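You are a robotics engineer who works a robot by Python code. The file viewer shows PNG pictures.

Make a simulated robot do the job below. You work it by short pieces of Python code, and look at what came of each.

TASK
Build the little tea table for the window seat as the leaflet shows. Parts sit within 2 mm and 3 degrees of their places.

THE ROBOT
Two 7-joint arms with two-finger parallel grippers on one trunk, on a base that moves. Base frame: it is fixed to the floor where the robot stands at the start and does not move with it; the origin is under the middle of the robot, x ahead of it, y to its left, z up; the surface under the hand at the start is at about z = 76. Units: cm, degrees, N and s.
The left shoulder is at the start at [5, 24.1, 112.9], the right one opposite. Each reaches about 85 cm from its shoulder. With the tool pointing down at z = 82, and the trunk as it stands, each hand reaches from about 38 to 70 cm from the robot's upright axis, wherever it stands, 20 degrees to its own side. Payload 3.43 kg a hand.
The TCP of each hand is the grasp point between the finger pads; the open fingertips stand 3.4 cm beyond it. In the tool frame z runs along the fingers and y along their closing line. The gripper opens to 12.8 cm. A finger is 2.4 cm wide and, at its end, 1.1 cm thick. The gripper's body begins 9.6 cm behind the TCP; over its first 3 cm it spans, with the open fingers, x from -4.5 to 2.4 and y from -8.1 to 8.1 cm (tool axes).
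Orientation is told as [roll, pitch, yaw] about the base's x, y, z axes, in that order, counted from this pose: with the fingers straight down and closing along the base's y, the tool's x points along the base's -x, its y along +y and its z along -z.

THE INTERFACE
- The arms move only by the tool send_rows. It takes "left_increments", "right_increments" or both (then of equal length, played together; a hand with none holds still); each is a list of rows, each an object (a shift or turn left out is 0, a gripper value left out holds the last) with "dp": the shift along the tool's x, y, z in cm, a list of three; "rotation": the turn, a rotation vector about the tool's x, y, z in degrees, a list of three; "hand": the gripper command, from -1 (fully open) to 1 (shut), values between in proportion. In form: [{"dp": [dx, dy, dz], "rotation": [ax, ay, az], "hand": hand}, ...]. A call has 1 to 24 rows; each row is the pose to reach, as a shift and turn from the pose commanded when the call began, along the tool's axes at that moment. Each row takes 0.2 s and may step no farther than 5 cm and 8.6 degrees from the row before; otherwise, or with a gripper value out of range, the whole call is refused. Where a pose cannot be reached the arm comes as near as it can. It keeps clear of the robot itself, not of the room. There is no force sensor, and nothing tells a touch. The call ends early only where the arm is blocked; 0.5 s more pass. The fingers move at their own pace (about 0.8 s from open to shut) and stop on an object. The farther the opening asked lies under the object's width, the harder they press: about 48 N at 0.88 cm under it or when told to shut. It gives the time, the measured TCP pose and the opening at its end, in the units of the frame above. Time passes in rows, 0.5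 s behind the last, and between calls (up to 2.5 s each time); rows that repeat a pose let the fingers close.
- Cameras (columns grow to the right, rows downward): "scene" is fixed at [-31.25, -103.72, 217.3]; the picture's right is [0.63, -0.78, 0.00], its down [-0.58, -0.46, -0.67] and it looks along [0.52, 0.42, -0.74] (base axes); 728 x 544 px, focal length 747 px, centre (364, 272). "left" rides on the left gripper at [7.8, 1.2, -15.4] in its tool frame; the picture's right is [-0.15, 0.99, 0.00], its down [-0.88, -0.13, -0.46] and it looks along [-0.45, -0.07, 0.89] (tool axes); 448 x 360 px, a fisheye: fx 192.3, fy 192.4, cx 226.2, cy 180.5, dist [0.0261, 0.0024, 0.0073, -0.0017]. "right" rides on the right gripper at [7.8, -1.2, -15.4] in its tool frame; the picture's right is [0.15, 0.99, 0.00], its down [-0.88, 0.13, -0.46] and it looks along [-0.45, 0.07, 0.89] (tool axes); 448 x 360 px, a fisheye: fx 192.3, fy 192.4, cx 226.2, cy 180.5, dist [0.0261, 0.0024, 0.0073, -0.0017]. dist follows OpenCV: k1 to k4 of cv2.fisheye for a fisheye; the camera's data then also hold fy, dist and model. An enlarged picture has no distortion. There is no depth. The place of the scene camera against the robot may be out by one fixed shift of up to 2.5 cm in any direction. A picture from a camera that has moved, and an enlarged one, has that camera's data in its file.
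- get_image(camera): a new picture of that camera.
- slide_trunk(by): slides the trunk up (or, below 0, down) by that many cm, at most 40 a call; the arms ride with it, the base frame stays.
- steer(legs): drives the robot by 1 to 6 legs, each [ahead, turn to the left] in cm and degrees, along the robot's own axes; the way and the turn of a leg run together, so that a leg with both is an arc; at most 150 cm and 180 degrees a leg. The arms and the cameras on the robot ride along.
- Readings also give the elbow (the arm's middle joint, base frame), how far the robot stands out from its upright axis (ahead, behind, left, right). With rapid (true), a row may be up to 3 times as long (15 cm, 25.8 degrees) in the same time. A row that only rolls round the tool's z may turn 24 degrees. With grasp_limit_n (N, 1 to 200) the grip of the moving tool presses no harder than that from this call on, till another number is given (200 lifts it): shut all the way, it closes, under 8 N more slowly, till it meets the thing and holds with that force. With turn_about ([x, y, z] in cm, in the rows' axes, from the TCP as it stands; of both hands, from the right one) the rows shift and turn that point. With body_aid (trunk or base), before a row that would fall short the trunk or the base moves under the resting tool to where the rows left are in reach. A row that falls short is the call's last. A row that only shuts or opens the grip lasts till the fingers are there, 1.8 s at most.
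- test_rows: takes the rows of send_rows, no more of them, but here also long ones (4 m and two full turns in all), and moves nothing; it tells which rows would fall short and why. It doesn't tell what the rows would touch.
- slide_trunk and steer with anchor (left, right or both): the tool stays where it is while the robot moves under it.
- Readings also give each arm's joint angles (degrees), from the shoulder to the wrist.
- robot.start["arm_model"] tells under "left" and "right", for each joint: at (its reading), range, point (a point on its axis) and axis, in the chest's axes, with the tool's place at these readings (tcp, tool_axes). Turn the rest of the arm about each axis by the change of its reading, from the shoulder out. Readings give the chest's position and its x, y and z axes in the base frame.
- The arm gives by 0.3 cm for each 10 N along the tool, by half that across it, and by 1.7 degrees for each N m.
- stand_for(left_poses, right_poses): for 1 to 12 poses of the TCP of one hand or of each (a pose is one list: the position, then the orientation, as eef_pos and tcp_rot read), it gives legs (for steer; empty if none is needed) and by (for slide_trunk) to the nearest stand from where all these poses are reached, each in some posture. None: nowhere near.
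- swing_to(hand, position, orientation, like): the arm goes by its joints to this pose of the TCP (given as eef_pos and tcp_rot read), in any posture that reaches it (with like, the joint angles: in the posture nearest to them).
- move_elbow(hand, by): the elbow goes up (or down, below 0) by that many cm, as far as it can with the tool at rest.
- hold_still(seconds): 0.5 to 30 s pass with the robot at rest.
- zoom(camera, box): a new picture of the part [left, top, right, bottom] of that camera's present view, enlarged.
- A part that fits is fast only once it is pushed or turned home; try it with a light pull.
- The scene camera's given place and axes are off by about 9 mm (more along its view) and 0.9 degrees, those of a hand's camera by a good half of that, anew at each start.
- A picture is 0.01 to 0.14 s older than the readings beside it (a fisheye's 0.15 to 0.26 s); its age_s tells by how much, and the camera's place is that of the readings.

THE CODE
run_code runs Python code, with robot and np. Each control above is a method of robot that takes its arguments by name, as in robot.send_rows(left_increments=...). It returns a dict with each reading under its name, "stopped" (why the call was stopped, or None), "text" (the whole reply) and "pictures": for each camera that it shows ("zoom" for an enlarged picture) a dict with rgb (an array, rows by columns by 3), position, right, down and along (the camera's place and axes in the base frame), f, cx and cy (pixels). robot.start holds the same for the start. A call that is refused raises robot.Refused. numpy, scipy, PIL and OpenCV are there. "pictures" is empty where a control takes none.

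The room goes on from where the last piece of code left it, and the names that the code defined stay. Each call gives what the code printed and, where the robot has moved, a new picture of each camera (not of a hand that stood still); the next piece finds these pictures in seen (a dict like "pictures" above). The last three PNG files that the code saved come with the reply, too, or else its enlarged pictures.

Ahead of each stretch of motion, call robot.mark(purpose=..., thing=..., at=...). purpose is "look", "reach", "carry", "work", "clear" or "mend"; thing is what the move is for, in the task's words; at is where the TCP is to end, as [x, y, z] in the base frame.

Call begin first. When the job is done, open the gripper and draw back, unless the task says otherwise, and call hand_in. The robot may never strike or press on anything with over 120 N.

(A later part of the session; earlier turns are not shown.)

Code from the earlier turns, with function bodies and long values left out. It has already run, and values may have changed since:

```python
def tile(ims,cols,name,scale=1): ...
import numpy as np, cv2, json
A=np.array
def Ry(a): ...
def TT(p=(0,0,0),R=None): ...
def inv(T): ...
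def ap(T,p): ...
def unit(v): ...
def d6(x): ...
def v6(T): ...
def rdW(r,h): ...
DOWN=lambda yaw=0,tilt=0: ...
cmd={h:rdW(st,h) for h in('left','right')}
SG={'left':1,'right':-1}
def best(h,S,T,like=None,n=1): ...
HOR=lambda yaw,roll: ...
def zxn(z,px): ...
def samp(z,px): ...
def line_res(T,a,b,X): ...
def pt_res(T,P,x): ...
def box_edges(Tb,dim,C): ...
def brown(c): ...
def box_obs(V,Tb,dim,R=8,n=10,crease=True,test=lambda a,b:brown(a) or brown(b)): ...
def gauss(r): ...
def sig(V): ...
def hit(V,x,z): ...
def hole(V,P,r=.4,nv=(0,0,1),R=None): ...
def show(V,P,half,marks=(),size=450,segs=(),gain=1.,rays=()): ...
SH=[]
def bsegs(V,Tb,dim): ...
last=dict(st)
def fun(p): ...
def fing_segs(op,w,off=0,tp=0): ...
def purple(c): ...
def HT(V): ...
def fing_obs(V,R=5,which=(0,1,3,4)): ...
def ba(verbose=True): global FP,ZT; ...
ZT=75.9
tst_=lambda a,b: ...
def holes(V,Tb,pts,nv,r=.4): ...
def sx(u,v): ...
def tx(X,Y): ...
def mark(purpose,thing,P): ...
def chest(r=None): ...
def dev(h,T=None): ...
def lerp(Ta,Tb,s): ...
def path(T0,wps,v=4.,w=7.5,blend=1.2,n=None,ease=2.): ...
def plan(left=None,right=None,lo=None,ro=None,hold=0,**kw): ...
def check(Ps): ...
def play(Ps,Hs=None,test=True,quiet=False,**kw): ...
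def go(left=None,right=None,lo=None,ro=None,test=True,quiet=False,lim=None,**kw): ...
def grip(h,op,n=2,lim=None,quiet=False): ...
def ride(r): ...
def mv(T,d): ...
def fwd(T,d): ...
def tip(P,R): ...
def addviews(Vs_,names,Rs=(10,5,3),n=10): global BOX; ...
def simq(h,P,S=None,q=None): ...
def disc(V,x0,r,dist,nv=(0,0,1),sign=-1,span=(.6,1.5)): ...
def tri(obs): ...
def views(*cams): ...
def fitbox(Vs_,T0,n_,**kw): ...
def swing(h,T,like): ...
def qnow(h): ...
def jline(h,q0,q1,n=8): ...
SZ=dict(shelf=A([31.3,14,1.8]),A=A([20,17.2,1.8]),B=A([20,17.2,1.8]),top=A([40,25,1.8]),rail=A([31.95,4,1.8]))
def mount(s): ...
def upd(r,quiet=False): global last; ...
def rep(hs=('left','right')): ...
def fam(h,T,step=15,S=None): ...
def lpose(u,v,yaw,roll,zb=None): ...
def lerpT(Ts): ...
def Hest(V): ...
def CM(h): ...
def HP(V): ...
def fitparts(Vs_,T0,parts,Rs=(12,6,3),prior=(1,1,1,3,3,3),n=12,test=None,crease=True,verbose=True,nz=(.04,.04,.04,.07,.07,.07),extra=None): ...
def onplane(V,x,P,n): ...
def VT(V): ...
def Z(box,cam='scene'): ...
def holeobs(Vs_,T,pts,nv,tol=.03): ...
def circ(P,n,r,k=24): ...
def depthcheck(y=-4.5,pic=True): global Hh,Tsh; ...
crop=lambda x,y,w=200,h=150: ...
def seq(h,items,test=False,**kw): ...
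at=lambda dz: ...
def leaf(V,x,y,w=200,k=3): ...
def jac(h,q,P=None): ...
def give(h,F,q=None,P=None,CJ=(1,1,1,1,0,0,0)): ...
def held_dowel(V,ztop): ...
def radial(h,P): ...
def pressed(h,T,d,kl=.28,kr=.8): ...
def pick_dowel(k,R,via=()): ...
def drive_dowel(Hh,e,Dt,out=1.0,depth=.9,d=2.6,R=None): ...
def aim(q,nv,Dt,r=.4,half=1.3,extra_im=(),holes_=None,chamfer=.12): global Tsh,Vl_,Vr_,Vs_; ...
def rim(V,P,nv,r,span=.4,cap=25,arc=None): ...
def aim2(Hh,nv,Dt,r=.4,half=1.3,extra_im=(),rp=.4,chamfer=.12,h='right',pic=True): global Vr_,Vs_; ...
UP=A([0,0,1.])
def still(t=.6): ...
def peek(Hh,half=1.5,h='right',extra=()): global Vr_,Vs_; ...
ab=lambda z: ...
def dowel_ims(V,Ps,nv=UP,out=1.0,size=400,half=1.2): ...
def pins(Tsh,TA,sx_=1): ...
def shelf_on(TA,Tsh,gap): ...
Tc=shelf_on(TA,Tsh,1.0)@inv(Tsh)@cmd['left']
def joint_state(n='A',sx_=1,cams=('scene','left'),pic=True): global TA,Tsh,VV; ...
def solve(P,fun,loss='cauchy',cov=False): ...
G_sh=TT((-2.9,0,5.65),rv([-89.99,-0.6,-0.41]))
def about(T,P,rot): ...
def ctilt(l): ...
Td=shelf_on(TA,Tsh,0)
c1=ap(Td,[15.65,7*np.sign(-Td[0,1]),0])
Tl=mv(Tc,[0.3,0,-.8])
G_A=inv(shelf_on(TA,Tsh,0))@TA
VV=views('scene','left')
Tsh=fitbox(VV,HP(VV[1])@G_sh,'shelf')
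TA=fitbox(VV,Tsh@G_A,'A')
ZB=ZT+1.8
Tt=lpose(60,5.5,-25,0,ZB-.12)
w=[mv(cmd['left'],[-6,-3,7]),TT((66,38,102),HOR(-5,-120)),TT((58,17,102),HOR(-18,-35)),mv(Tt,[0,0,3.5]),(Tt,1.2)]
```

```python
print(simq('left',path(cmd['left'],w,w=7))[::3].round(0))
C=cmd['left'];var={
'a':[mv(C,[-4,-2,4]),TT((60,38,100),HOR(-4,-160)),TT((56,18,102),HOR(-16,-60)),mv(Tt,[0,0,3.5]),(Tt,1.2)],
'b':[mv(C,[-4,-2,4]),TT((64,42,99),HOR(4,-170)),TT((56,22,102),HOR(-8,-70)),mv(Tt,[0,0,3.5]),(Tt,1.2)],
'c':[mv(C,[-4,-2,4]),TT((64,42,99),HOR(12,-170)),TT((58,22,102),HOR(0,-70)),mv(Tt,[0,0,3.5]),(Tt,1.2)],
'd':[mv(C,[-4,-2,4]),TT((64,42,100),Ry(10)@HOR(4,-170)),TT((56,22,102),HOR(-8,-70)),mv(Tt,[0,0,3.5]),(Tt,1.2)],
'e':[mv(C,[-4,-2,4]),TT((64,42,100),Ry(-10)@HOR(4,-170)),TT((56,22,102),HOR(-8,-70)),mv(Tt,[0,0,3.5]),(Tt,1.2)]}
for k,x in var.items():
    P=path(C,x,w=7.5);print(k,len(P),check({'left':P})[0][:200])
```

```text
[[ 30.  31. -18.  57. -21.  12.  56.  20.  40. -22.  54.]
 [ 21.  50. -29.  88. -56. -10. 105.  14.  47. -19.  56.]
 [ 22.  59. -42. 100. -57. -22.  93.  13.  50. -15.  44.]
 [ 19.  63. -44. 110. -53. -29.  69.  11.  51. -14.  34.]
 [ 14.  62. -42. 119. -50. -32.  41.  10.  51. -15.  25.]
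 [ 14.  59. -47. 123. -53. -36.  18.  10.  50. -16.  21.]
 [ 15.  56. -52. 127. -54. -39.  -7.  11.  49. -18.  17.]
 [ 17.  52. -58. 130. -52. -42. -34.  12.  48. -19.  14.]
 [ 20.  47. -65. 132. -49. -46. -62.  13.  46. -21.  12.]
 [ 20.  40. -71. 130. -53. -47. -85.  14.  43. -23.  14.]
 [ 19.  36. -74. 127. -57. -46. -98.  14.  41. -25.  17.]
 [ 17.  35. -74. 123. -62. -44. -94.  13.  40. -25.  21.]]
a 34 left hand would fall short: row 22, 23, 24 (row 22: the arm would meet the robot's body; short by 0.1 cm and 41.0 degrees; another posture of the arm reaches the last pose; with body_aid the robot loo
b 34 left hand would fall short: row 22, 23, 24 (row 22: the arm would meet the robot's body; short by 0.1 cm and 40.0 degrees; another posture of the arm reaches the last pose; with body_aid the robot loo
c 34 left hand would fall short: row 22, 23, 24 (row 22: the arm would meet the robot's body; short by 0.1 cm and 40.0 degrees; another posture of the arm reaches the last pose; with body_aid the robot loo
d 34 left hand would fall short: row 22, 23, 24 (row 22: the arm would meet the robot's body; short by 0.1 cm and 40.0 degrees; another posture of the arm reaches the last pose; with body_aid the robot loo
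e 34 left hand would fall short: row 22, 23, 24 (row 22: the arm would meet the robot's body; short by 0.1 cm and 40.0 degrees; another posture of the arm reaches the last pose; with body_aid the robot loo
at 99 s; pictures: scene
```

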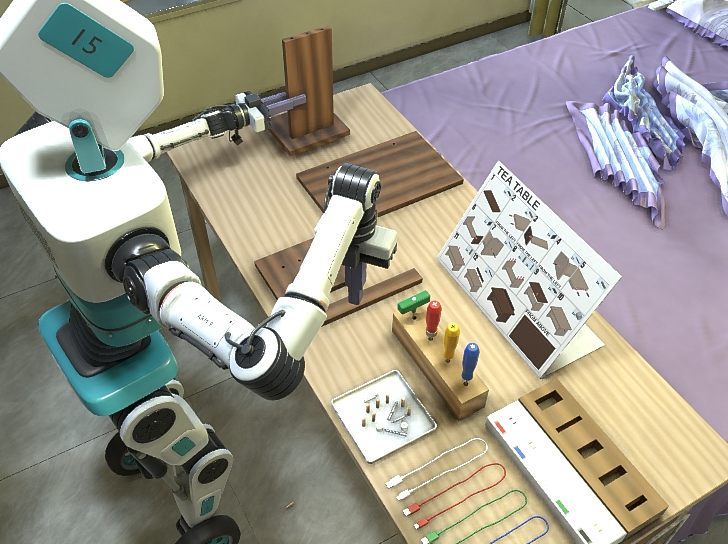

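```python
for u,v,yaw in[(62,7,-25),(62,6,-40),(63,9,-15),(60,9,-35),(62,6,-55),(59,20,0)]:
    Tt=lpose(u,v,yaw,0,ZB-.12)
    x=[mv(C,[-4,-2,4]),TT((64,42,99),HOR(0,-170)),TT((59,22,102),HOR(yaw/2,-70)),mv(Tt,[0,0,3.5]),(Tt,1.2)]
    print(u,v,yaw,check({'left':path(C,x,w=7.5)})[0][:170])
```

```text
62 7 -25 left hand would fall short: row 22, 23, 24 (row 22: the arm would meet the robot's body; short by 0.1 cm and 18.0 degrees; another posture of the arm reaches the last pos
62 6 -40 every row is in reach
63 9 -15 left hand would fall short: row 22, 23, 24 (row 22: the arm would meet the robot's body; short by 0.1 cm and 54.0 degrees; another posture of the arm reaches the last pos
60 9 -35 every row is in reach
62 6 -55 every row is in reach
59 20 0 left hand would fall short: row 23, 24 (row 23: the arm would meet the robot's body; short by 0.5 cm and 84.0 degrees; another posture of the arm reaches the last pose; w
at 99 s; pictures: scene
```

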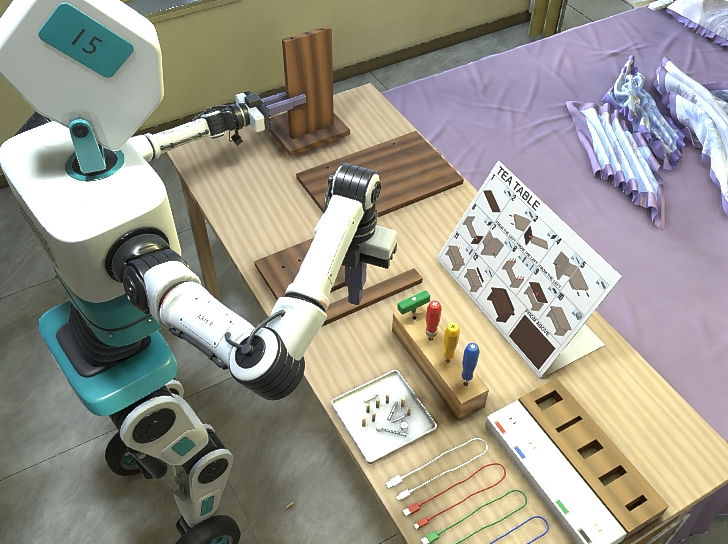

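```python
Tt=lpose(61.5,6.5,-40,0,ZB-.12)
x=[mv(C,[-4,-2,4]),TT((64,42,99),HOR(0,-170)),TT((59,22,102),HOR(-20,-70)),mv(Tt,[0,0,3.5]),(Tt,1.2)]
mark('carry','side board on the shelf',Tt)
go(left=x,hold=2,w=7.5)
VV=views('scene','left','right')
Tsh=fitbox(VV,HP(VV[1])@G_sh,'shelf');TA=fitbox(VV,Tsh@G_A,'A');print(v6(inv(Tsh@G_A)@TA),v6(inv(HP(VV[1]))@Tsh),Tsh[:3,0])
tile([show(VV[0],TA[:3,3],14,size=600,segs=bsegs(VV[0],TA,SZ['A'])),show(VV[1],ap(Tsh,[15.65,6,0]),3,size=600,gain=2)],2,'b.png')
```

```text
L t 106.7 tip [59.78  7.95 96.18] dev [-0.06  0.    0.33 -0.12 -0.28  0.  ] cam  op 1.77 q [27, 46, -73, 119, -71, -23, -69]
fit [('scene', 8), ('left', 16), ('right', 2)] in 24 med 0.33 pos [61.44  6.51 93.81] d [-0.01  0.04  0.27 -0.08  0.07  0.08] sd [0.02 0.05 0.1  0.09 0.08 0.09] [ 0.02 -0.03 -0.    0.    0.02  0.01] [-0.02 -0.02 -0.    0.03 -0.04 -0.06]
fit [('scene', 38), ('left', 33), ('right', 0)] in 69 med 0.27 pos [ 59.44   3.98 110.23] d [-0.01 -0.   -0.12  0.1   0.06  0.02] sd [0.01 0.03 0.03 0.06 0.07 0.07] [ 0.02  0.   -0.02 -0.03  0.09  0.03] [0. 0. 0. 0. 0. 0.]
[-0.    0.01  0.12  0.04 -0.11 -0.02] [ -2.66  -0.03   5.64 -89.88  -0.56  -0.58] [ 0. -0.  1.]
at 107 s; pictures: scene, left, b.png
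```

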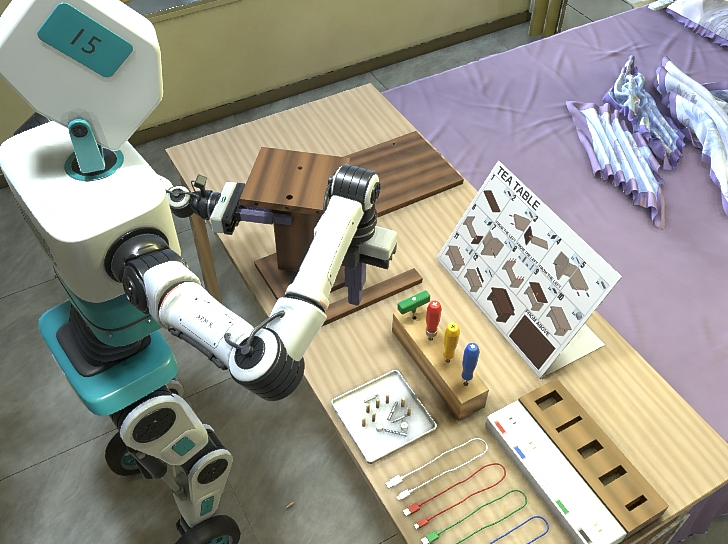

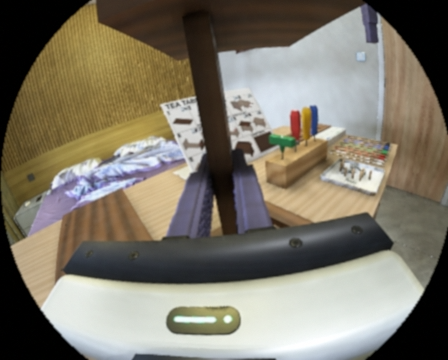

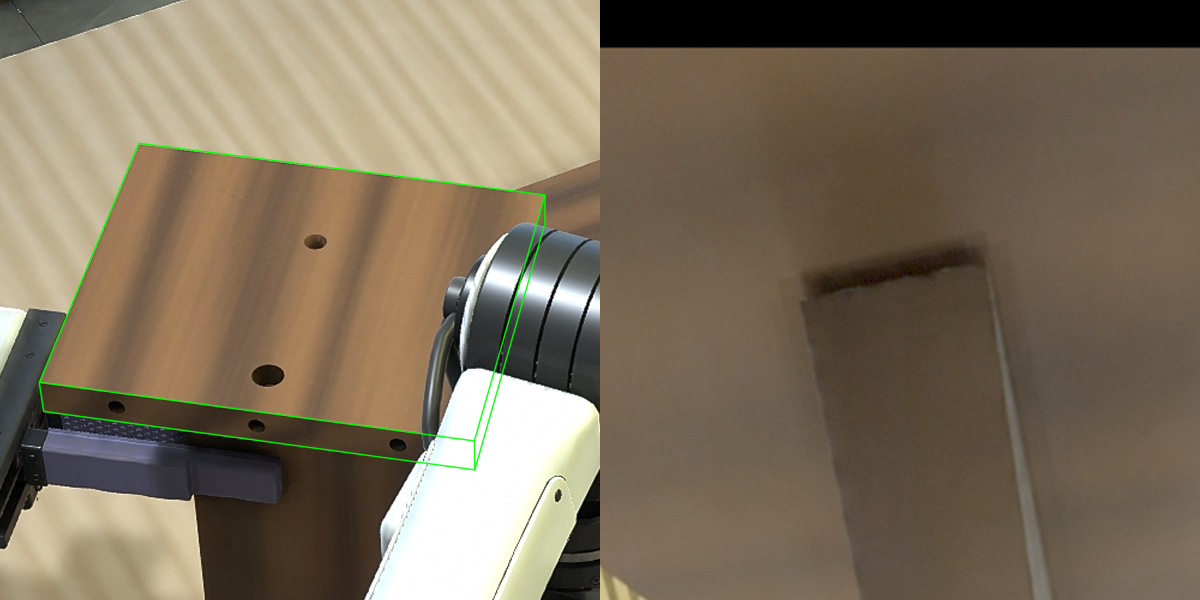

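```python
PS=ap(TA,[0,-3.2,-.9]);print(PS,TA[:3,2])
RI=DOWN(-170,0)
Tm=tip([55,-20,119],DOWN(-155,0));q1=best('right',chest(),Tm,A([140,55,-115,100,-55,100,20]));print(q1)
jline('right',qnow('right'),q1,7)
Tm2=tip([59,0,119],RI);q2=best('right',chest(),Tm2,A([140,20,-115,90,-45,95,40]));print(q2);jline('right',qnow('right'),q2,7)
```

```text
[ 61.49   6.42 111.14] [-0.    0.01 -1.  ]
[ 154.07   53.29 -125.62  104.58  -52.09  100.69   25.95   14.72  -47.99   17.33   14.31]
  tip [ 52.9 -32.9 113. ] dir [ 0. -0. -1.] elbow [ 30. -49. 129.] wrist [ 53. -33. 140.]
  tip [ 52.1 -32.3 111.1] dir [-0.01  0.2  -0.98] elbow [ 28. -50. 125.] wrist [ 52. -38. 138.]
  tip [ 52.8 -27.8 110. ] dir [-0.04  0.37 -0.93] elbow [ 30. -50. 121.] wrist [ 54. -38. 135.]
  tip [ 53.8 -21.9 110.7] dir [-0.1   0.43 -0.9 ] elbow [ 34. -48. 121.] wrist [ 57. -34. 135.]
  tip [ 54.2 -17.4 112.7] dir [-0.14  0.36 -0.92] elbow [ 38. -46. 125.] wrist [ 58. -27. 138.]
  tip [ 54.5 -16.5 115.2] dir [-0.1   0.19 -0.98] elbow [ 39. -44. 132.] wrist [ 57. -22. 142.]
  tip [ 55. -20. 119.] dir [ 0. -0. -1.] elbow [ 35. -42. 139.] wrist [ 55. -20. 146.]
[ 139.41   20.35 -115.82   84.46  -44.5    91.33   51.57   24.98  -33.21   21.98   23.67]
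  tip [ 52.9 -32.9 113. ] dir [ 0. -0. -1.] elbow [ 30. -49. 129.] wrist [ 53. -33. 140.]
  tip [ 53.3 -30.5 109.9] dir [-0.02  0.34 -0.94] elbow [ 29. -50. 122.] wrist [ 54. -40. 135.]
  tip [ 55.6 -22.5 109. ] dir [-0.09  0.59 -0.8 ] elbow [ 33. -48. 117.] wrist [ 58. -39. 131.]
  tip [ 56.8 -12.  111.3] dir [-0.25  0.66 -0.71] elbow [ 41. -44. 116.] wrist [ 63. -30. 131.]
  tip [ 55.9  -3.  114.2] dir [-0.35  0.53 -0.78] elbow [ 47. -38. 122.] wrist [ 65. -17. 135.]
  tip [ 55.5   1.5 115.8] dir [-0.27  0.28 -0.92] elbow [ 49. -32. 133.] wrist [ 63.  -6. 141.]
  tip [ 59.  -0. 119.] dir [ 0. -0. -1.] elbow [ 44. -26. 144.] wrist [ 59.  -0. 146.]
at 107 s; pictures: none, as the robot has not moved
```

```python
RQ=DOWN(-146,0);dS=unit([*Tsh[:2,1],0])*np.sign(Tsh[0,1])
Pp=PS+1.2*dS;top=tip(Pp,RQ);ab=lambda z:mv(top,[0,0,z])
mark('reach','side board',ab(0))
swing('right',Tm,q1)
go(right=[ab(5),(ab(.5),2)],quiet=True)
mark('work','side board',ab(0))
seq('right',[(pressed('right',ab(-.1),2.8,kl=.15,kr=.7),7,None),(None,2,None)]);print(ctilt(last))
VV=views('scene','left','right');TA0=TA
TA=fitbox(VV,TA,'A',Rs=(8,4));print(dev('right',HP(VV[2])),dev('left',HP(VV[1])))
tile([show(VV[1],ap(Tsh,[15.65,6,0]),3,size=500,gain=2)],1,'b.png')
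```

```text
R t 112.4 tip [ 55. -20. 119.] dev [ 0.02  0.03 -0.07  0.4   0.08 -0.1 ] cam  op 0.01 q [150, 55, -121, 104, -54, 102, 28]
R t 117.3 tip [ 62.06   5.43 108.24] dev [ 0.05  0.1   2.68  1.04 -1.66 -0.1 ] cam  op 0.01 q [127, 12, -116, 78, -51, 84, 30]
[-0.16 -0.02]
fit [('scene', 41), ('left', 33), ('right', 48)] in 115 med 0.27 pos [ 59.4    4.03 110.01] d [-0.04  0.06 -0.23 -0.42 -0.38  0.09] sd [0.02 0.03 0.03 0.06 0.06 0.04] [ 0.04  0.   -0.02 -0.06  0.04  0.02] [ 0.04  0.07  0.02 -0.01  0.06 -0.02]
[ 0.16  0.01  2.71  1.04 -1.63 -0.15] [-0.12  0.02  0.12 -0.48 -0.58  0.16]
at 117 s; pictures: scene, right, left, b.png
```

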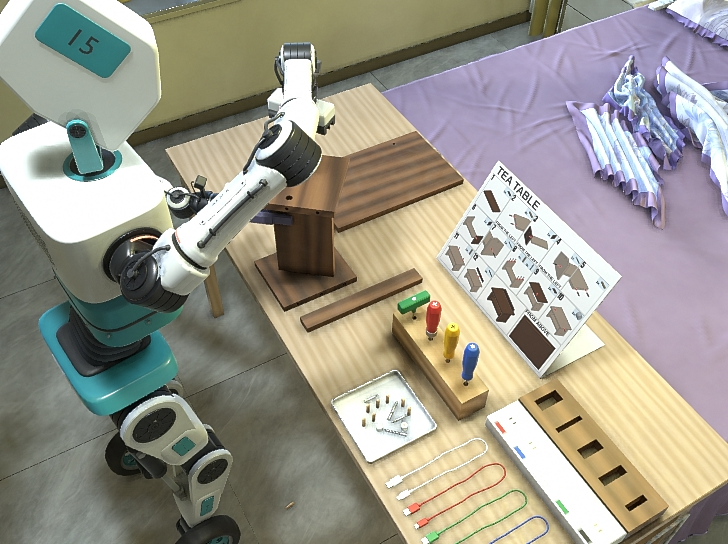

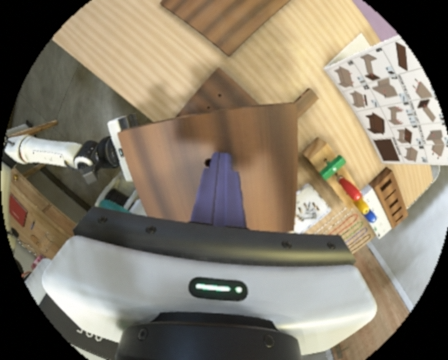

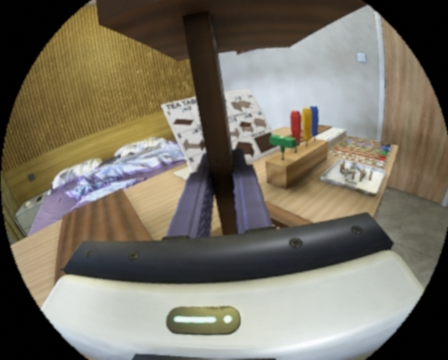

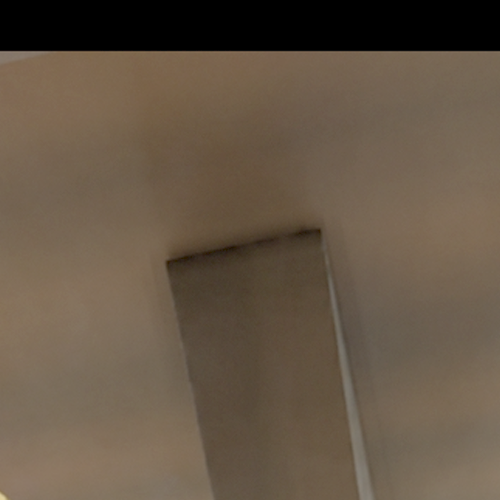

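```python
mark('clear','side board',ab(5))
seq('right',[(ab(0.3),4,None),(tip([58,-6,117],RQ),4,None),(None,1,None)])
VV=views('scene','left','right');TA=fitbox(VV,TA,'A',Rs=(8,4));PS=ap(TA,[0,-3.2,-.9]);print(PS,TA[:3,2])
print(holes(VV[2],TA,[[0,-3.2,-.9]],[0,0,-1],.5),holes(VV[0],TA,[[0,-3.2,-.9]],[0,0,-1],.5),holes(VV[0],TA,[[0,6.1,-.9]],[0,0,-1],.75),holes(VV[2],TA,[[0,6.1,-.9]],[0,0,-1],.75))
np.set_printoptions(precision=0)
def sh(h,T,n=4):
    Q=fam(h,T,10);Q=Q[(Q[:,10]>6)&(Q[:,1]<95)&(Q[:,8]*SG[h]>26)];print(Q[np.argsort(Q[:,5]>0,kind='stable')][::max(1,len(Q)//n)])
for n,T in dict(s2=tip([58.3,-38.1,76.5],DOWN(29.5,20)),s1=tip([57,-42.4,76.5],DOWN(135,20)),i70=tip(PS+[0,0,3],DOWN(70,70)),i95=tip(PS+[0,0,3],DOWN(95,70))).items():print(n);sh('right',T,8)
np.set_printoptions(precision=2)
tile([show(VV[2],PS,2,size=400,gain=1.6),show(VV[0],A([58,-39,77]),6,size=600)],2,'b.png')
```

```text
R t 119.6 tip [ 58.  -6. 117.] dev [ 0.03 -0.09  0.12 -0.06  0.08 -0.1 ] cam  op 0.01 q [140, 32, -115, 96, -50, 92, 28]
fit [('scene', 45), ('left', 33), ('right', 47)] in 120 med 0.29 pos [ 59.48   4.   110.07] d [ 0.08 -0.03  0.06  0.18  0.32 -0.17] sd [0.01 0.03 0.02 0.05 0.07 0.04] [ 0.13  0.    0.01 -0.04  0.06 -0.03] [ 0.08  0.01 -0.    0.07  0.06 -0.02]
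[ 61.54   6.46 110.97] [-0.  0. -1.]
[[-0.01 -3.21 -0.9   0.54  0.  ]] [[-0.69 -2.97 -0.9   0.35  0.09]] [[-0.06  8.1  -0.9   0.94  0.17]] [[-0.01  6.17 -0.9   0.73  0.  ]]
s2
[[  -7.   25.   33.  102.   40.  -94.  -43.    3.  -38.  -28.   21.]
 [   8.    7.   48.  102.   18. -105.  -64.   11.  -29.  -30.   10.]
 [  92.    7.  132.  102.  -66.  -64. -142.   36.  -29.   -0.   15.]
 [ -35.   75.    8.  102.   75.  -47.  -14.    2.  -54.   -8.   31.]
 [ -23.   52.   17.  102.   62.  -69.  -24.   -1.  -49.  -18.   42.]
 [ -12.   31.   29.  102.   46.  -88.  -38.    1.  -41.  -26.   27.]
 [  -2.   18.   38.  102. -147.   99.  130.    5.  -35.  -29.   16.]
 [  92.    7.  132.  102.  114.   64.   38.   36.  -29.   -0.   15.]
 [ -27.   60.   14.  102. -113.   62.  160.   -0.  -51.  -14.   12.]
 [ -16.   38.   25.  102. -128.   82.  147.    0.  -44.  -24.   25.]]
s1
[[  55.   10.   81.   62.  -59. -105.  162.   30.  -31.  -17.   10.]
 [  76.   12.  112.   62.  -94.  -85.  157.   34.  -32.   -8.   15.]
 [  88.   66. -134.   62.  128.  -67. -147.   19.  -52.   -2.   13.]
 [  37.   67.  -51.   62.   92.  -86. -140.   14.  -52.  -10.   29.]
 [  20.   49.   -2.   62.   57. -106. -145.   14.  -47.  -18.    9.]
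 [  71.   10.  104.   62.   94.   90.  -23.   33.  -32.  -10.   25.]
 [  89.   20.  134.   62.   59.   70.  -18.   34.  -36.   -2.   13.]
 [  49.   70.  -71.   62.  -79.   81.   40.   15.  -52.   -8.   34.]
 [  21.   54.  -11.   62. -114.  102.   37.   13.  -49.  -17.   13.]]
i70
[[ 130.   59. -134.  128.  151.   -3.  -51.   19.  -50.   10.   13.]
 [ 115.   64. -116.  128.  103.  -11.   -6.   19.  -51.    6.   16.]
 [  95.   66.  -93.  128.   94.  -20.   -1.   19.  -52.    1.   16.]
 [  74.   65.  -69.  128.   89.  -29.   -1.   20.  -51.   -4.   16.]
 [  57.   60.  -49.  128.   86.  -38.   -2.   20.  -50.   -8.   16.]
 [  46.   54.  -36.  128.   83.  -47.   -3.   20.  -48.  -12.   16.]
 [  39.   46.  -26.  128.   80.  -56.   -5.   20.  -46.  -16.   16.]
 [  35.   38.  -18.  128.   76.  -65.   -7.   21.  -43.  -19.   16.]
 [  32.   29.  -12.  128.   73.  -74.   -9.   21.  -39.  -22.   16.]
 [  31.   20.   -7.  128.   70.  -83.  -12.   22.  -35.  -24.   16.]
 [  30.   12.   -2.  128.   66.  -91.  -16.   22.  -30.  -25.   16.]
 [ 130.   59. -134.  128.  -29.    3.  129.   19.  -50.   10.   13.]
 [  30.   12.   -2.  128. -114.   91.  164.   22.  -30.  -25.    8.]]
i95
[[  41.    6.    4.  103.   83. -107.  -38.   27.  -28.  -22.    8.]
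 [  81.   57.  -77.  103.  143.  -49.  -61.   24.  -49.   -2.   21.]
 [  59.   49.  -46.  103.  123.  -61.  -48.   24.  -47.  -10.   41.]
 [  47.   36.  -25.  103.  108.  -75.  -41.   25.  -42.  -16.   40.]
 [  42.   22.   -9.  103.   95.  -91.  -37.   26.  -35.  -20.   24.]
 [  41.    6.    4.  103.  -97.  107.  142.   27.  -28.  -22.    8.]
 [ 120.   51. -128.  103.    4.   42.   87.   23.  -47.    9.   19.]
 [  95.   57.  -95.  103.  -25.   45.  110.   23.  -49.    2.   41.]
 [  69.   54.  -60.  103.  -48.   55.  127.   24.  -48.   -6.   41.]
 [  52.   43.  -34.  103.  -65.   68.  136.   24.  -44.  -13.   36.]
 [  44.   29.  -17.  103.  -79.   83.  141.   25.  -39.  -18.   31.]
 [  41.   14.   -3.  103.  -91.   99.  143.   26.  -32.  -21.   16.]]
at 120 s; pictures: scene, right, b.png
```

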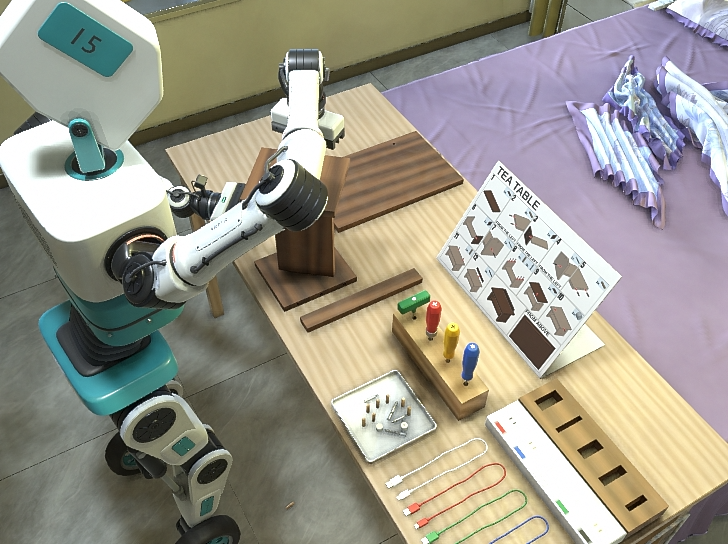

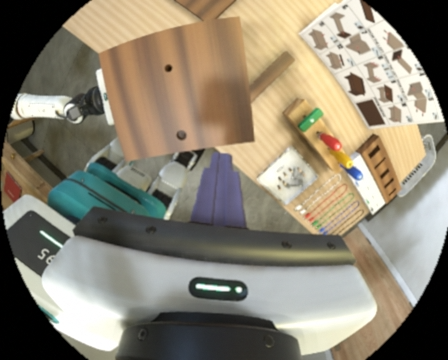

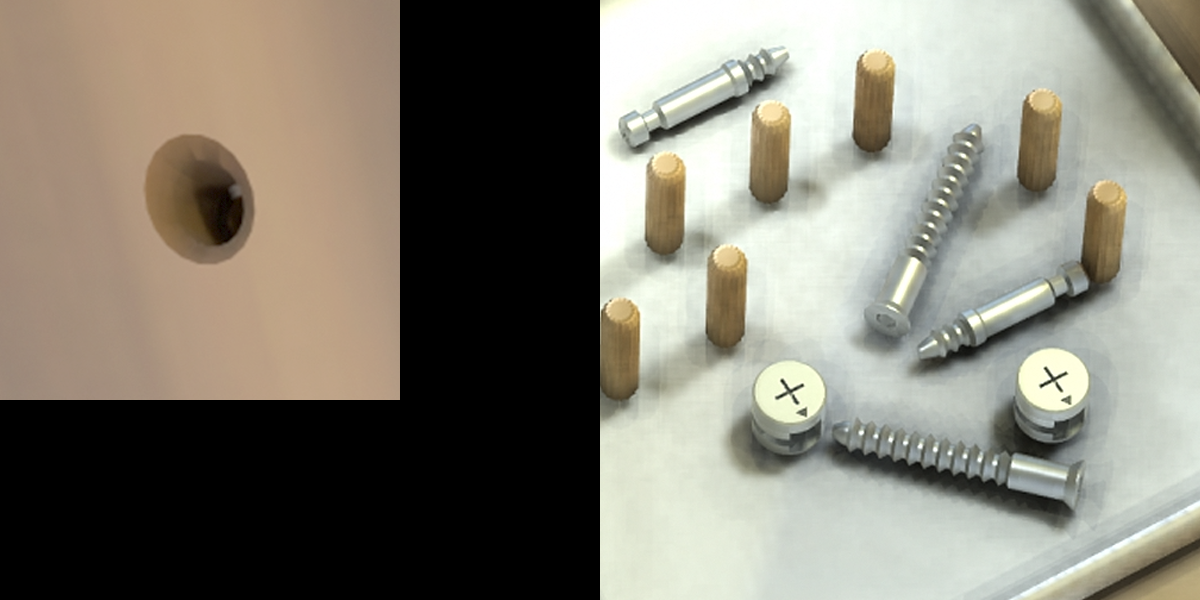

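```python
fs=SH[-1];ZF=76.38
s2h=hit(VV[0],fs(286,318),ZF+.5);s2t=hit(VV[0],fs(373,126),ZF+.33);print(s2h,s2t,np.linalg.norm(s2t-s2h))
s1h=hit(VV[0],fs(477,486),ZF+.5);s1t=hit(VV[0],fs(233,434),ZF+.33);print(s1h,s1t,np.linalg.norm(s1t-s1h))
a=unit([*(s2t-s2h)[:2],0]);ys=np.degrees(np.arctan2(a[1],a[0]));print(ys)
RS=DOWN(ys,20)
def corner_pose(P,R): return TT(A(P)-R@A([1.16,0,3.4]),R)     # the fingertips' camera-side corner at P
Tg=corner_pose([*(s2h+.45*a)[:2],ZF+.03],RS)
Tm=mv(Tg,[-3,-2,13]);q1=best('right',chest(),Tm,A([0,45,10,115,-125,85,145]));print(q1.round(0));jline('right',qnow('right'),q1,7)
```

```text
[ 57.58 -39.15  76.88] [ 61.5  -36.14  76.71] 4.941916277545907
[ 58.89 -44.23  76.88] [ 55.37 -40.79  76.71] 4.932164826482012
37.59599454091195
[ -21.   51.   41.  112. -110.   97.  147.   -0.  -49.  -18.   18.]
  tip [ 58.   -6.1 117.2] dir [-0. -0. -1.] elbow [ 43. -32. 142.] wrist [ 58.  -6. 144.]
  tip [ 56.1   0.2 112.2] dir [-0.12  0.19 -0.97] elbow [ 49. -32. 132.] wrist [ 59.  -5. 139.]
  tip [ 56.2   2.8 109.6] dir [-0.19  0.43 -0.88] elbow [ 50. -34. 121.] wrist [ 61.  -9. 134.]
  tip [ 59.3   0.1 106.4] dir [-0.14  0.63 -0.77] elbow [ 46. -36. 111.] wrist [ 63. -17. 127.]
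  tip [ 62.6  -8.7 100.4] dir [ 0.04  0.68 -0.73] elbow [ 39. -39. 104.] wrist [ 62. -27. 120.]
  tip [ 61.8 -23.   93.2] dir [ 0.21  0.54 -0.81] elbow [ 30. -42. 102.] wrist [ 56. -38. 115.]
  tip [ 55.8 -40.2  89.8] dir [ 0.27  0.21 -0.94] elbow [ 21. -45. 104.] wrist [ 48. -46. 115.]
at 120 s; pictures: none, as the robot has not moved
```

```python
Tg=corner_pose([*(s2h+1.0*a)[:2],ZF+.03],RS);Th=mv(Tg,[0,0,2.5])
w=[tip([55,-24,112],DOWN(-195,0)),tip([56,-37,96],DOWN(-270,8)),mv(Tg,[0,0,6]),(Th,1.5)]
P=path(cmd['right'],w,w=8.3);print(len(P),check({'right':P+[Tg]}));print(simq('right',P)[::3].round(0))
Ti=tip(PS+[0,0,6],DOWN(95,70));w2=[mv(Tg,[0,0,8]),tip([62,-25,106],DOWN(60,40)),tip([62,-8,119],DOWN(88,65)),Ti]
print(check({'right':P+path(Tg,w2)}))
```

```text
26 ['every row is in reach']
[[ 140.   33. -117.   97.  -50.   91.   30.   23.  -40.   20.   24.]
 [ 144.   48. -121.  107.  -55.   92.   48.   19.  -46.   17.   23.]
 [ 145.   66. -123.  113.  -64.   99.   66.   14.  -52.   11.   16.]
 [ 138.   77. -121.  114.  -72.  100.   83.   11.  -54.    6.   15.]
 [ 148.   85. -139.  112.  -78.   95.   98.    8.  -55.    3.    8.]
 [  98.   92.  -96.  107.  -82.   88.  112.    6.  -55.   -0.   27.]
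 [ 110.   96. -118.  106.  -85.   73.  130.    4.  -55.   -1.   29.]
 [  99.   96. -121.  105.  -88.   52.  150.    3.  -55.   -1.   22.]
 [ 101.   93. -133.  102.  -88.   40.  156.    5.  -55.   -1.   14.]]
['every row is in reach']
at 120 s; pictures: scene
```

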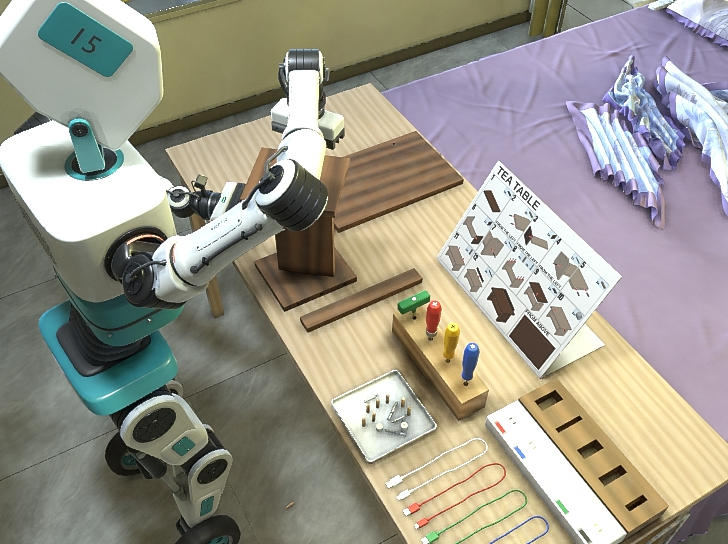

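```python
mark('reach','screw',Tg)
go(right=w,ro=1.15,w=8.3,hold=3)
Vs_,Vr_,Vl_=views('scene','right','left');Hr=HP(Vr_);print(dev('right',Hr))
Pc=s2h+2*a
fp=[ap(Tg,[x,y,3.4]) for x,y in((1.16,.58),(-1.16,.58),(-1.16,1.45),(1.16,1.45),(1.16,.58))];fp2=[ap(Tg,[x,-y,3.4]) for x,y in((1.16,.58),(-1.16,.58),(-1.16,1.45),(1.16,1.45),(1.16,.58))]
sg=list(zip(fp,fp[1:]))+list(zip(fp2,fp2[1:]))+[(s2h,s2t)]
tile([show(Vr_,Pc,3.5,size=600,segs=sg,gain=1.3),show(Vs_,Pc,3.5,size=600,segs=sg,marks=[ap(Hr,[x,y,3.4]) for x in(1.16,-1.16) for y in(.63,-.63)])],2,'b.png')
```

```text
R t 125.9 tip [ 59.24 -37.88  79.31] dev [-0.   -0.02  0.09  0.15  0.11 -0.23] cam  op 1.18 q [102, 92, -134, 101, -88, 39, 155]
[-0.01 -0.02  0.07  0.27  0.13 -0.21]
at 126 s; pictures: scene, right, b.png
```

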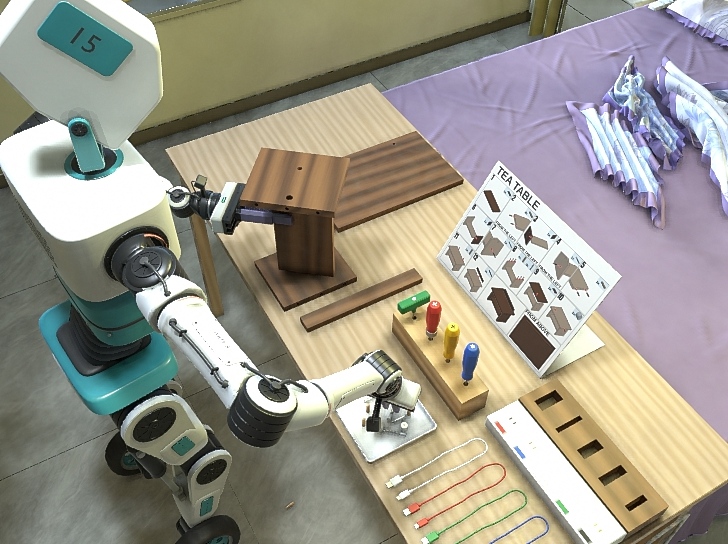

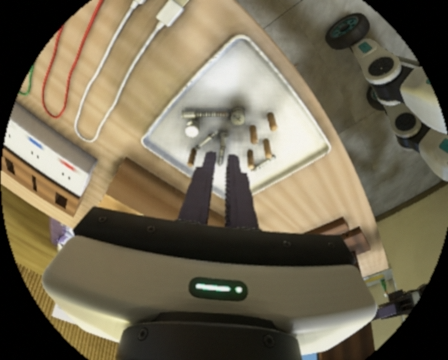

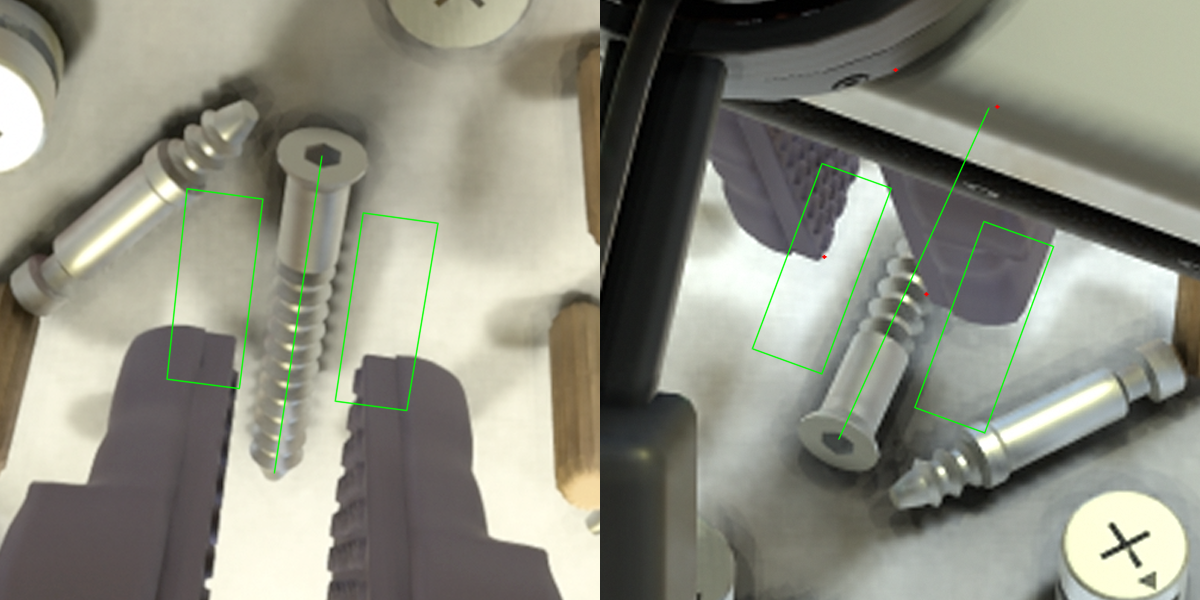

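```python
pp=np.cross(UP,a);Tg=corner_pose([*(s2h+1.12*a+.08*pp)[:2],ZF-.03],RS)
seq('right',[(Tg,4,None),(None,1,None),(None,1,0),(None,1,None)])
Vg,=views('right');Hg=HP(Vg);S_h,S_t=ap(inv(Hg),[s2h,s2t]);print(S_h,S_t,dev('right',Hg))
im0=show(Vg,Pc,3,size=500,segs=[(s2h,s2t)],gain=1.5)
mark('carry','screw',tip(PS+[0,0,2],DOWN(95,70)))
seq('right',[(mv(Tg,[0,0,5]),4,None),(None,1,None)])
Vs_,Vr_,Vl_=views('scene','right','left');Hr=HP(Vr_);sg=[tuple(ap(Hr,[S_h*[1,0,1],S_t*[1,0,1]]))]
tile([im0]+[show(V,np.mean(sg[0],0),3,size=500,segs=sg,gain=1.5) for V in(Vr_,Vs_,Vl_)],4,'b.png')
```

```text
R t 128.0 tip [ 59.29 -37.74  76.75] dev [-0.03  0.01  0.08 -0.03 -0.27 -0.06] cam  op 0.52 q [98, 88, -137, 99, -86, 33, 155]
[ 2.06 -0.03  2.61] [-2.51 -0.02  4.48] [ 0.01 -0.04  0.1   0.01 -0.28 -0.13]
R t 129.7 tip [ 59.29 -37.74  81.75] dev [ 0.    0.13  0.04 -0.09 -0.19 -0.06] cam  op 0.52 q [102, 95, -129, 104, -90, 45, 157]
at 130 s; pictures: scene, right, left, b.png
```

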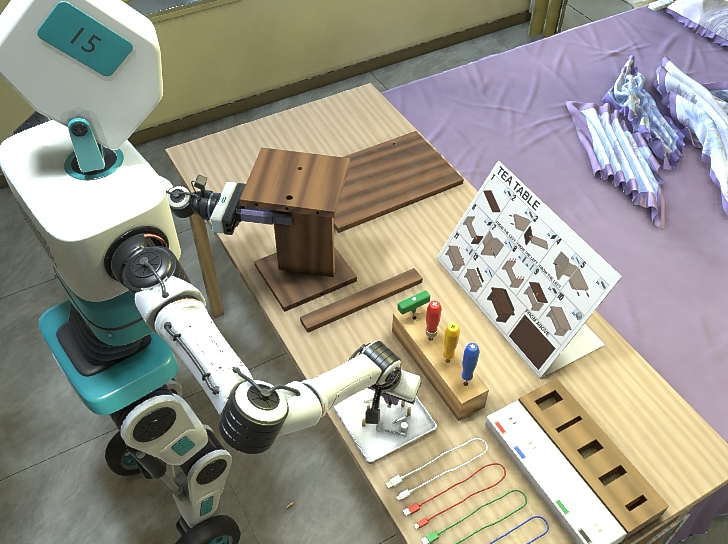

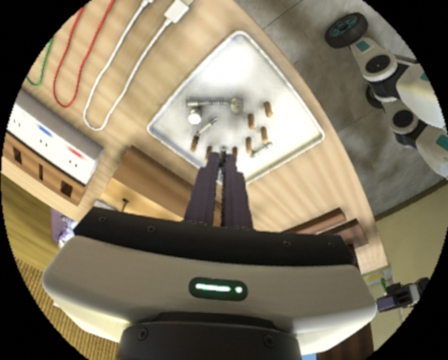

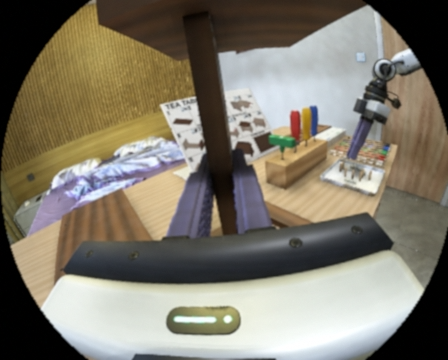

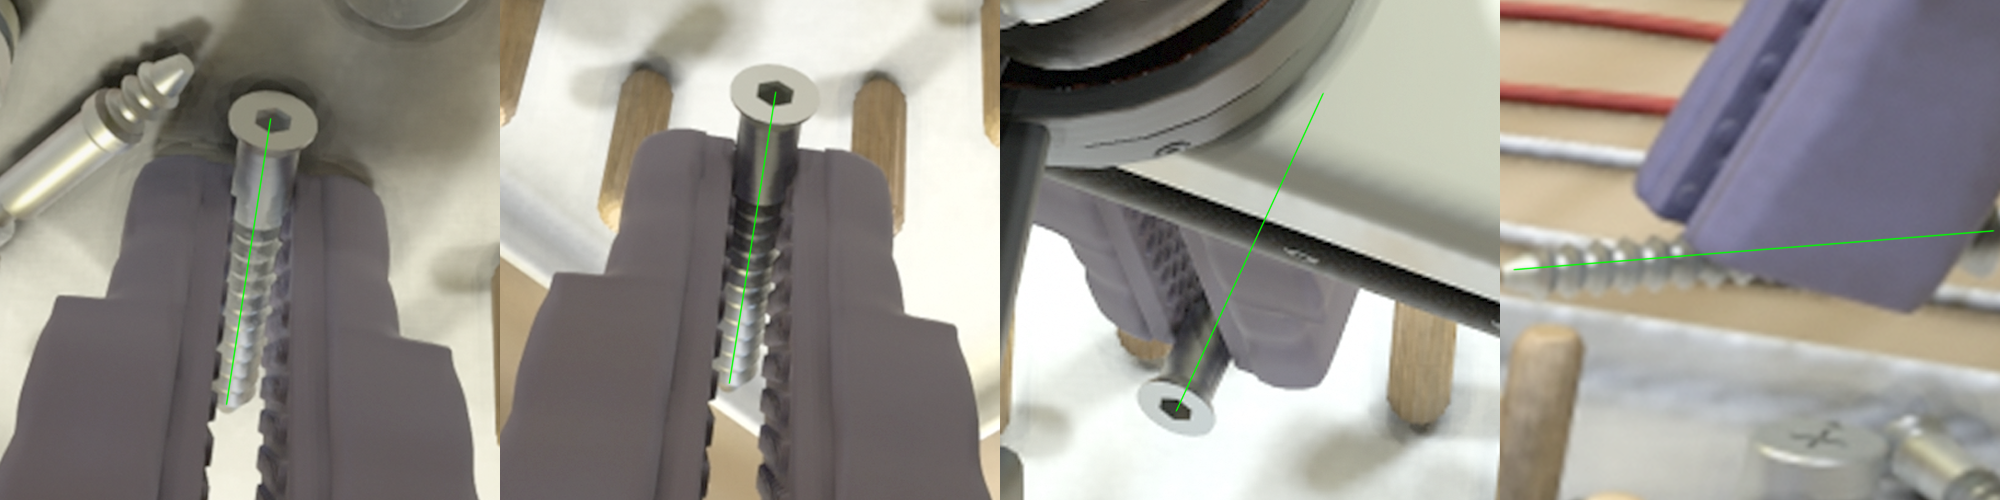

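```python
S_h=A([2.06,0,2.64]);S_t=A([-2.51,0,4.48]);ang=np.degrees(np.arctan2(S_t[2]-S_h[2],S_h[0]-S_t[0]));print(ang)
RN=DOWN(95,90-ang);Ti=TT(PS+[0,0,.6]-RN@S_t,RN)
w2=[tip([61,-32,97],DOWN(52,32)),tip([62,-20,114],DOWN(78,55)),mv(Ti,[0,-5,3.5]),(Ti,1.5)]
go(right=w2,hold=3)
Vs_,Vr_,Vl_=views('scene','right','left')
TA=fitbox([Vs_,Vr_,Vl_],TA,'A',Rs=(8,4));PS=ap(TA,[0,-3.2,-.9]);Hr=HP(Vr_)
sg=[tuple(ap(Hr,[S_h,S_t]))];print(PS,sg[0][1]-PS,sg[0][0]-sg[0][1],dev('right',Hr));sg+=circ(PS,UP,.54)
tile([show(V,PS+[0,0,2.5],3.5,size=600,segs=sg,gain=1.5) for V in(Vr_,Vs_)],2,'b.png')
```

```text
21.930988864779355
R t 134.4 tip [ 61.71   4.52 109.65] dev [ 0.71 -0.94  2.62  1.82 -1.56 -1.27] cam  op 0.52 q [99, 60, -102, 102, -20, 46, 101]
fit [('scene', 11), ('right', 39), ('left', 6)] in 36 med 0.94 pos [ 59.3    3.97 110.15] d [-0.18 -0.04  0.08 -1.29  0.23 -0.2 ] sd [0.06 0.09 0.03 0.13 0.08 0.12] [-0.01  0.04  0.02  0.03 -0.08 -0.01] [ 0.01 -0.   -0.   -0.01  0.01 -0.07]
[ 61.37   6.43 110.99] [ 1.   -1.01  3.33] [ 0.32 -3.29 -3.66] [ 0.73 -1.02  2.59  1.92 -1.57 -1.33]
at 134 s; pictures: scene, right, left, b.png
```

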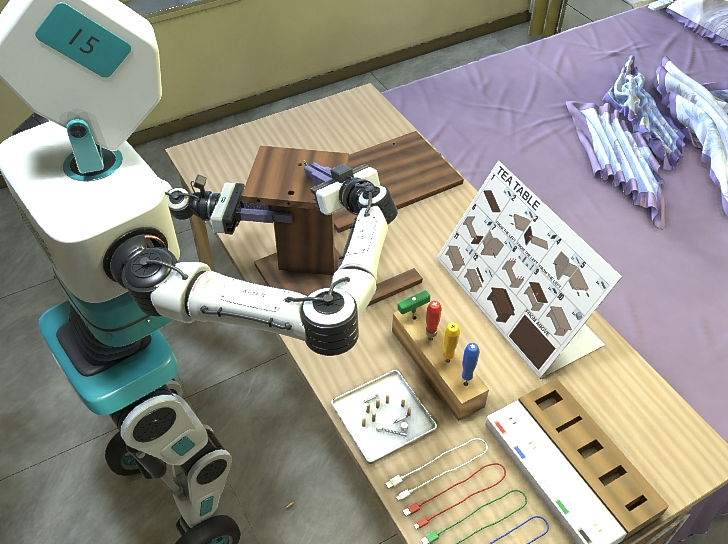

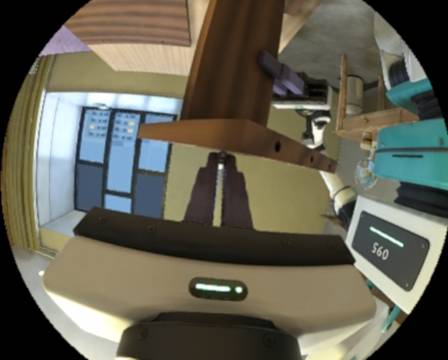

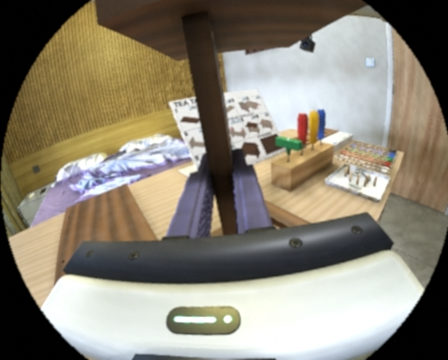

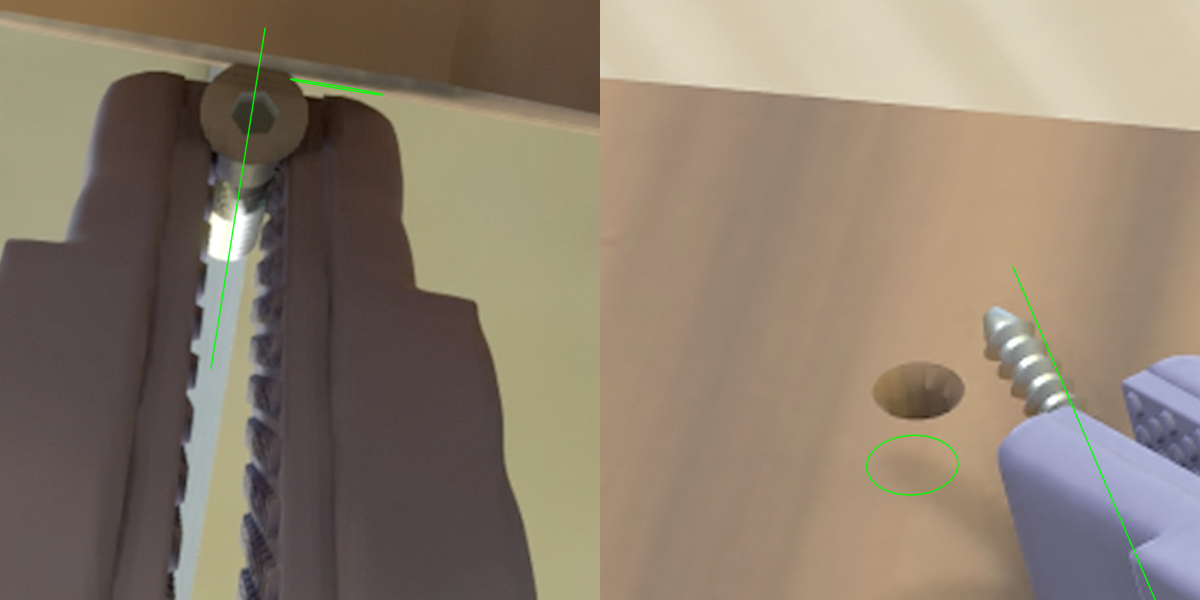

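```python
Tn=TT(rdW(last,'right')[:3,3]+[0,-.5,0],cmd['right'][:3,:3])
mark('mend','screw',mv(Tn,[0,-3,5]))
seq('right',[(Tn,3,None),(mv(Tn,[0,-3,5]),4,None),(None,2,None)]);rep(['left'])
Vs_,Vr_,Vl_=views('scene','right','left')
TA=fitbox([Vs_,Vl_],TA,'A',Rs=(20,10,4));PS=ap(TA,[0,-3.2,-.9]);print(PS,TA[:3,2]);Tsh=TA@inv(G_A);print(v6(inv(HP(Vl_))@Tsh));Hr=HP(Vr_)
Pc=ap(Hr,[0,0,4]);SH.clear()
tile([show(V,Pc,3.5,size=600,gain=1.5) for V in(Vr_,Vs_)]+[show(Vl_,ap(Tsh,[15.65,6,0]),3,size=600,gain=2)],3,'b.png')
```

```text
R t 136.5 tip [ 62.42   0.08 117.27] dev [0.07 0.05 0.04 0.12 0.09 0.09] cam  op 0.53 q [106, 63, -101, 99, -21, 56, 108]
L t 136.5 tip [59.78  7.95 96.18] dev [-0.07  0.04  0.22  0.16 -0.89  0.5 ] cam  op 1.77 q [26, 46, -72, 118, -72, -23, -70]
fit [('scene', 40), ('left', 33)] in 73 med 0.14 pos [ 59.36   3.95 110.08] d [ 0.05 -0.02 -0.07  1.66 -0.81  0.64] sd [0.02 0.04 0.04 0.05 0.05 0.05] [ 0.05 -0.   -0.06 -0.09  0.01  0.  ]
[ 61.38   6.41 111.02] [ 0.01  0.01 -1.  ]
[ -2.91   0.01   5.69 -89.89  -0.49  -0.51]
at 137 s; pictures: scene, right, left, b.png
```

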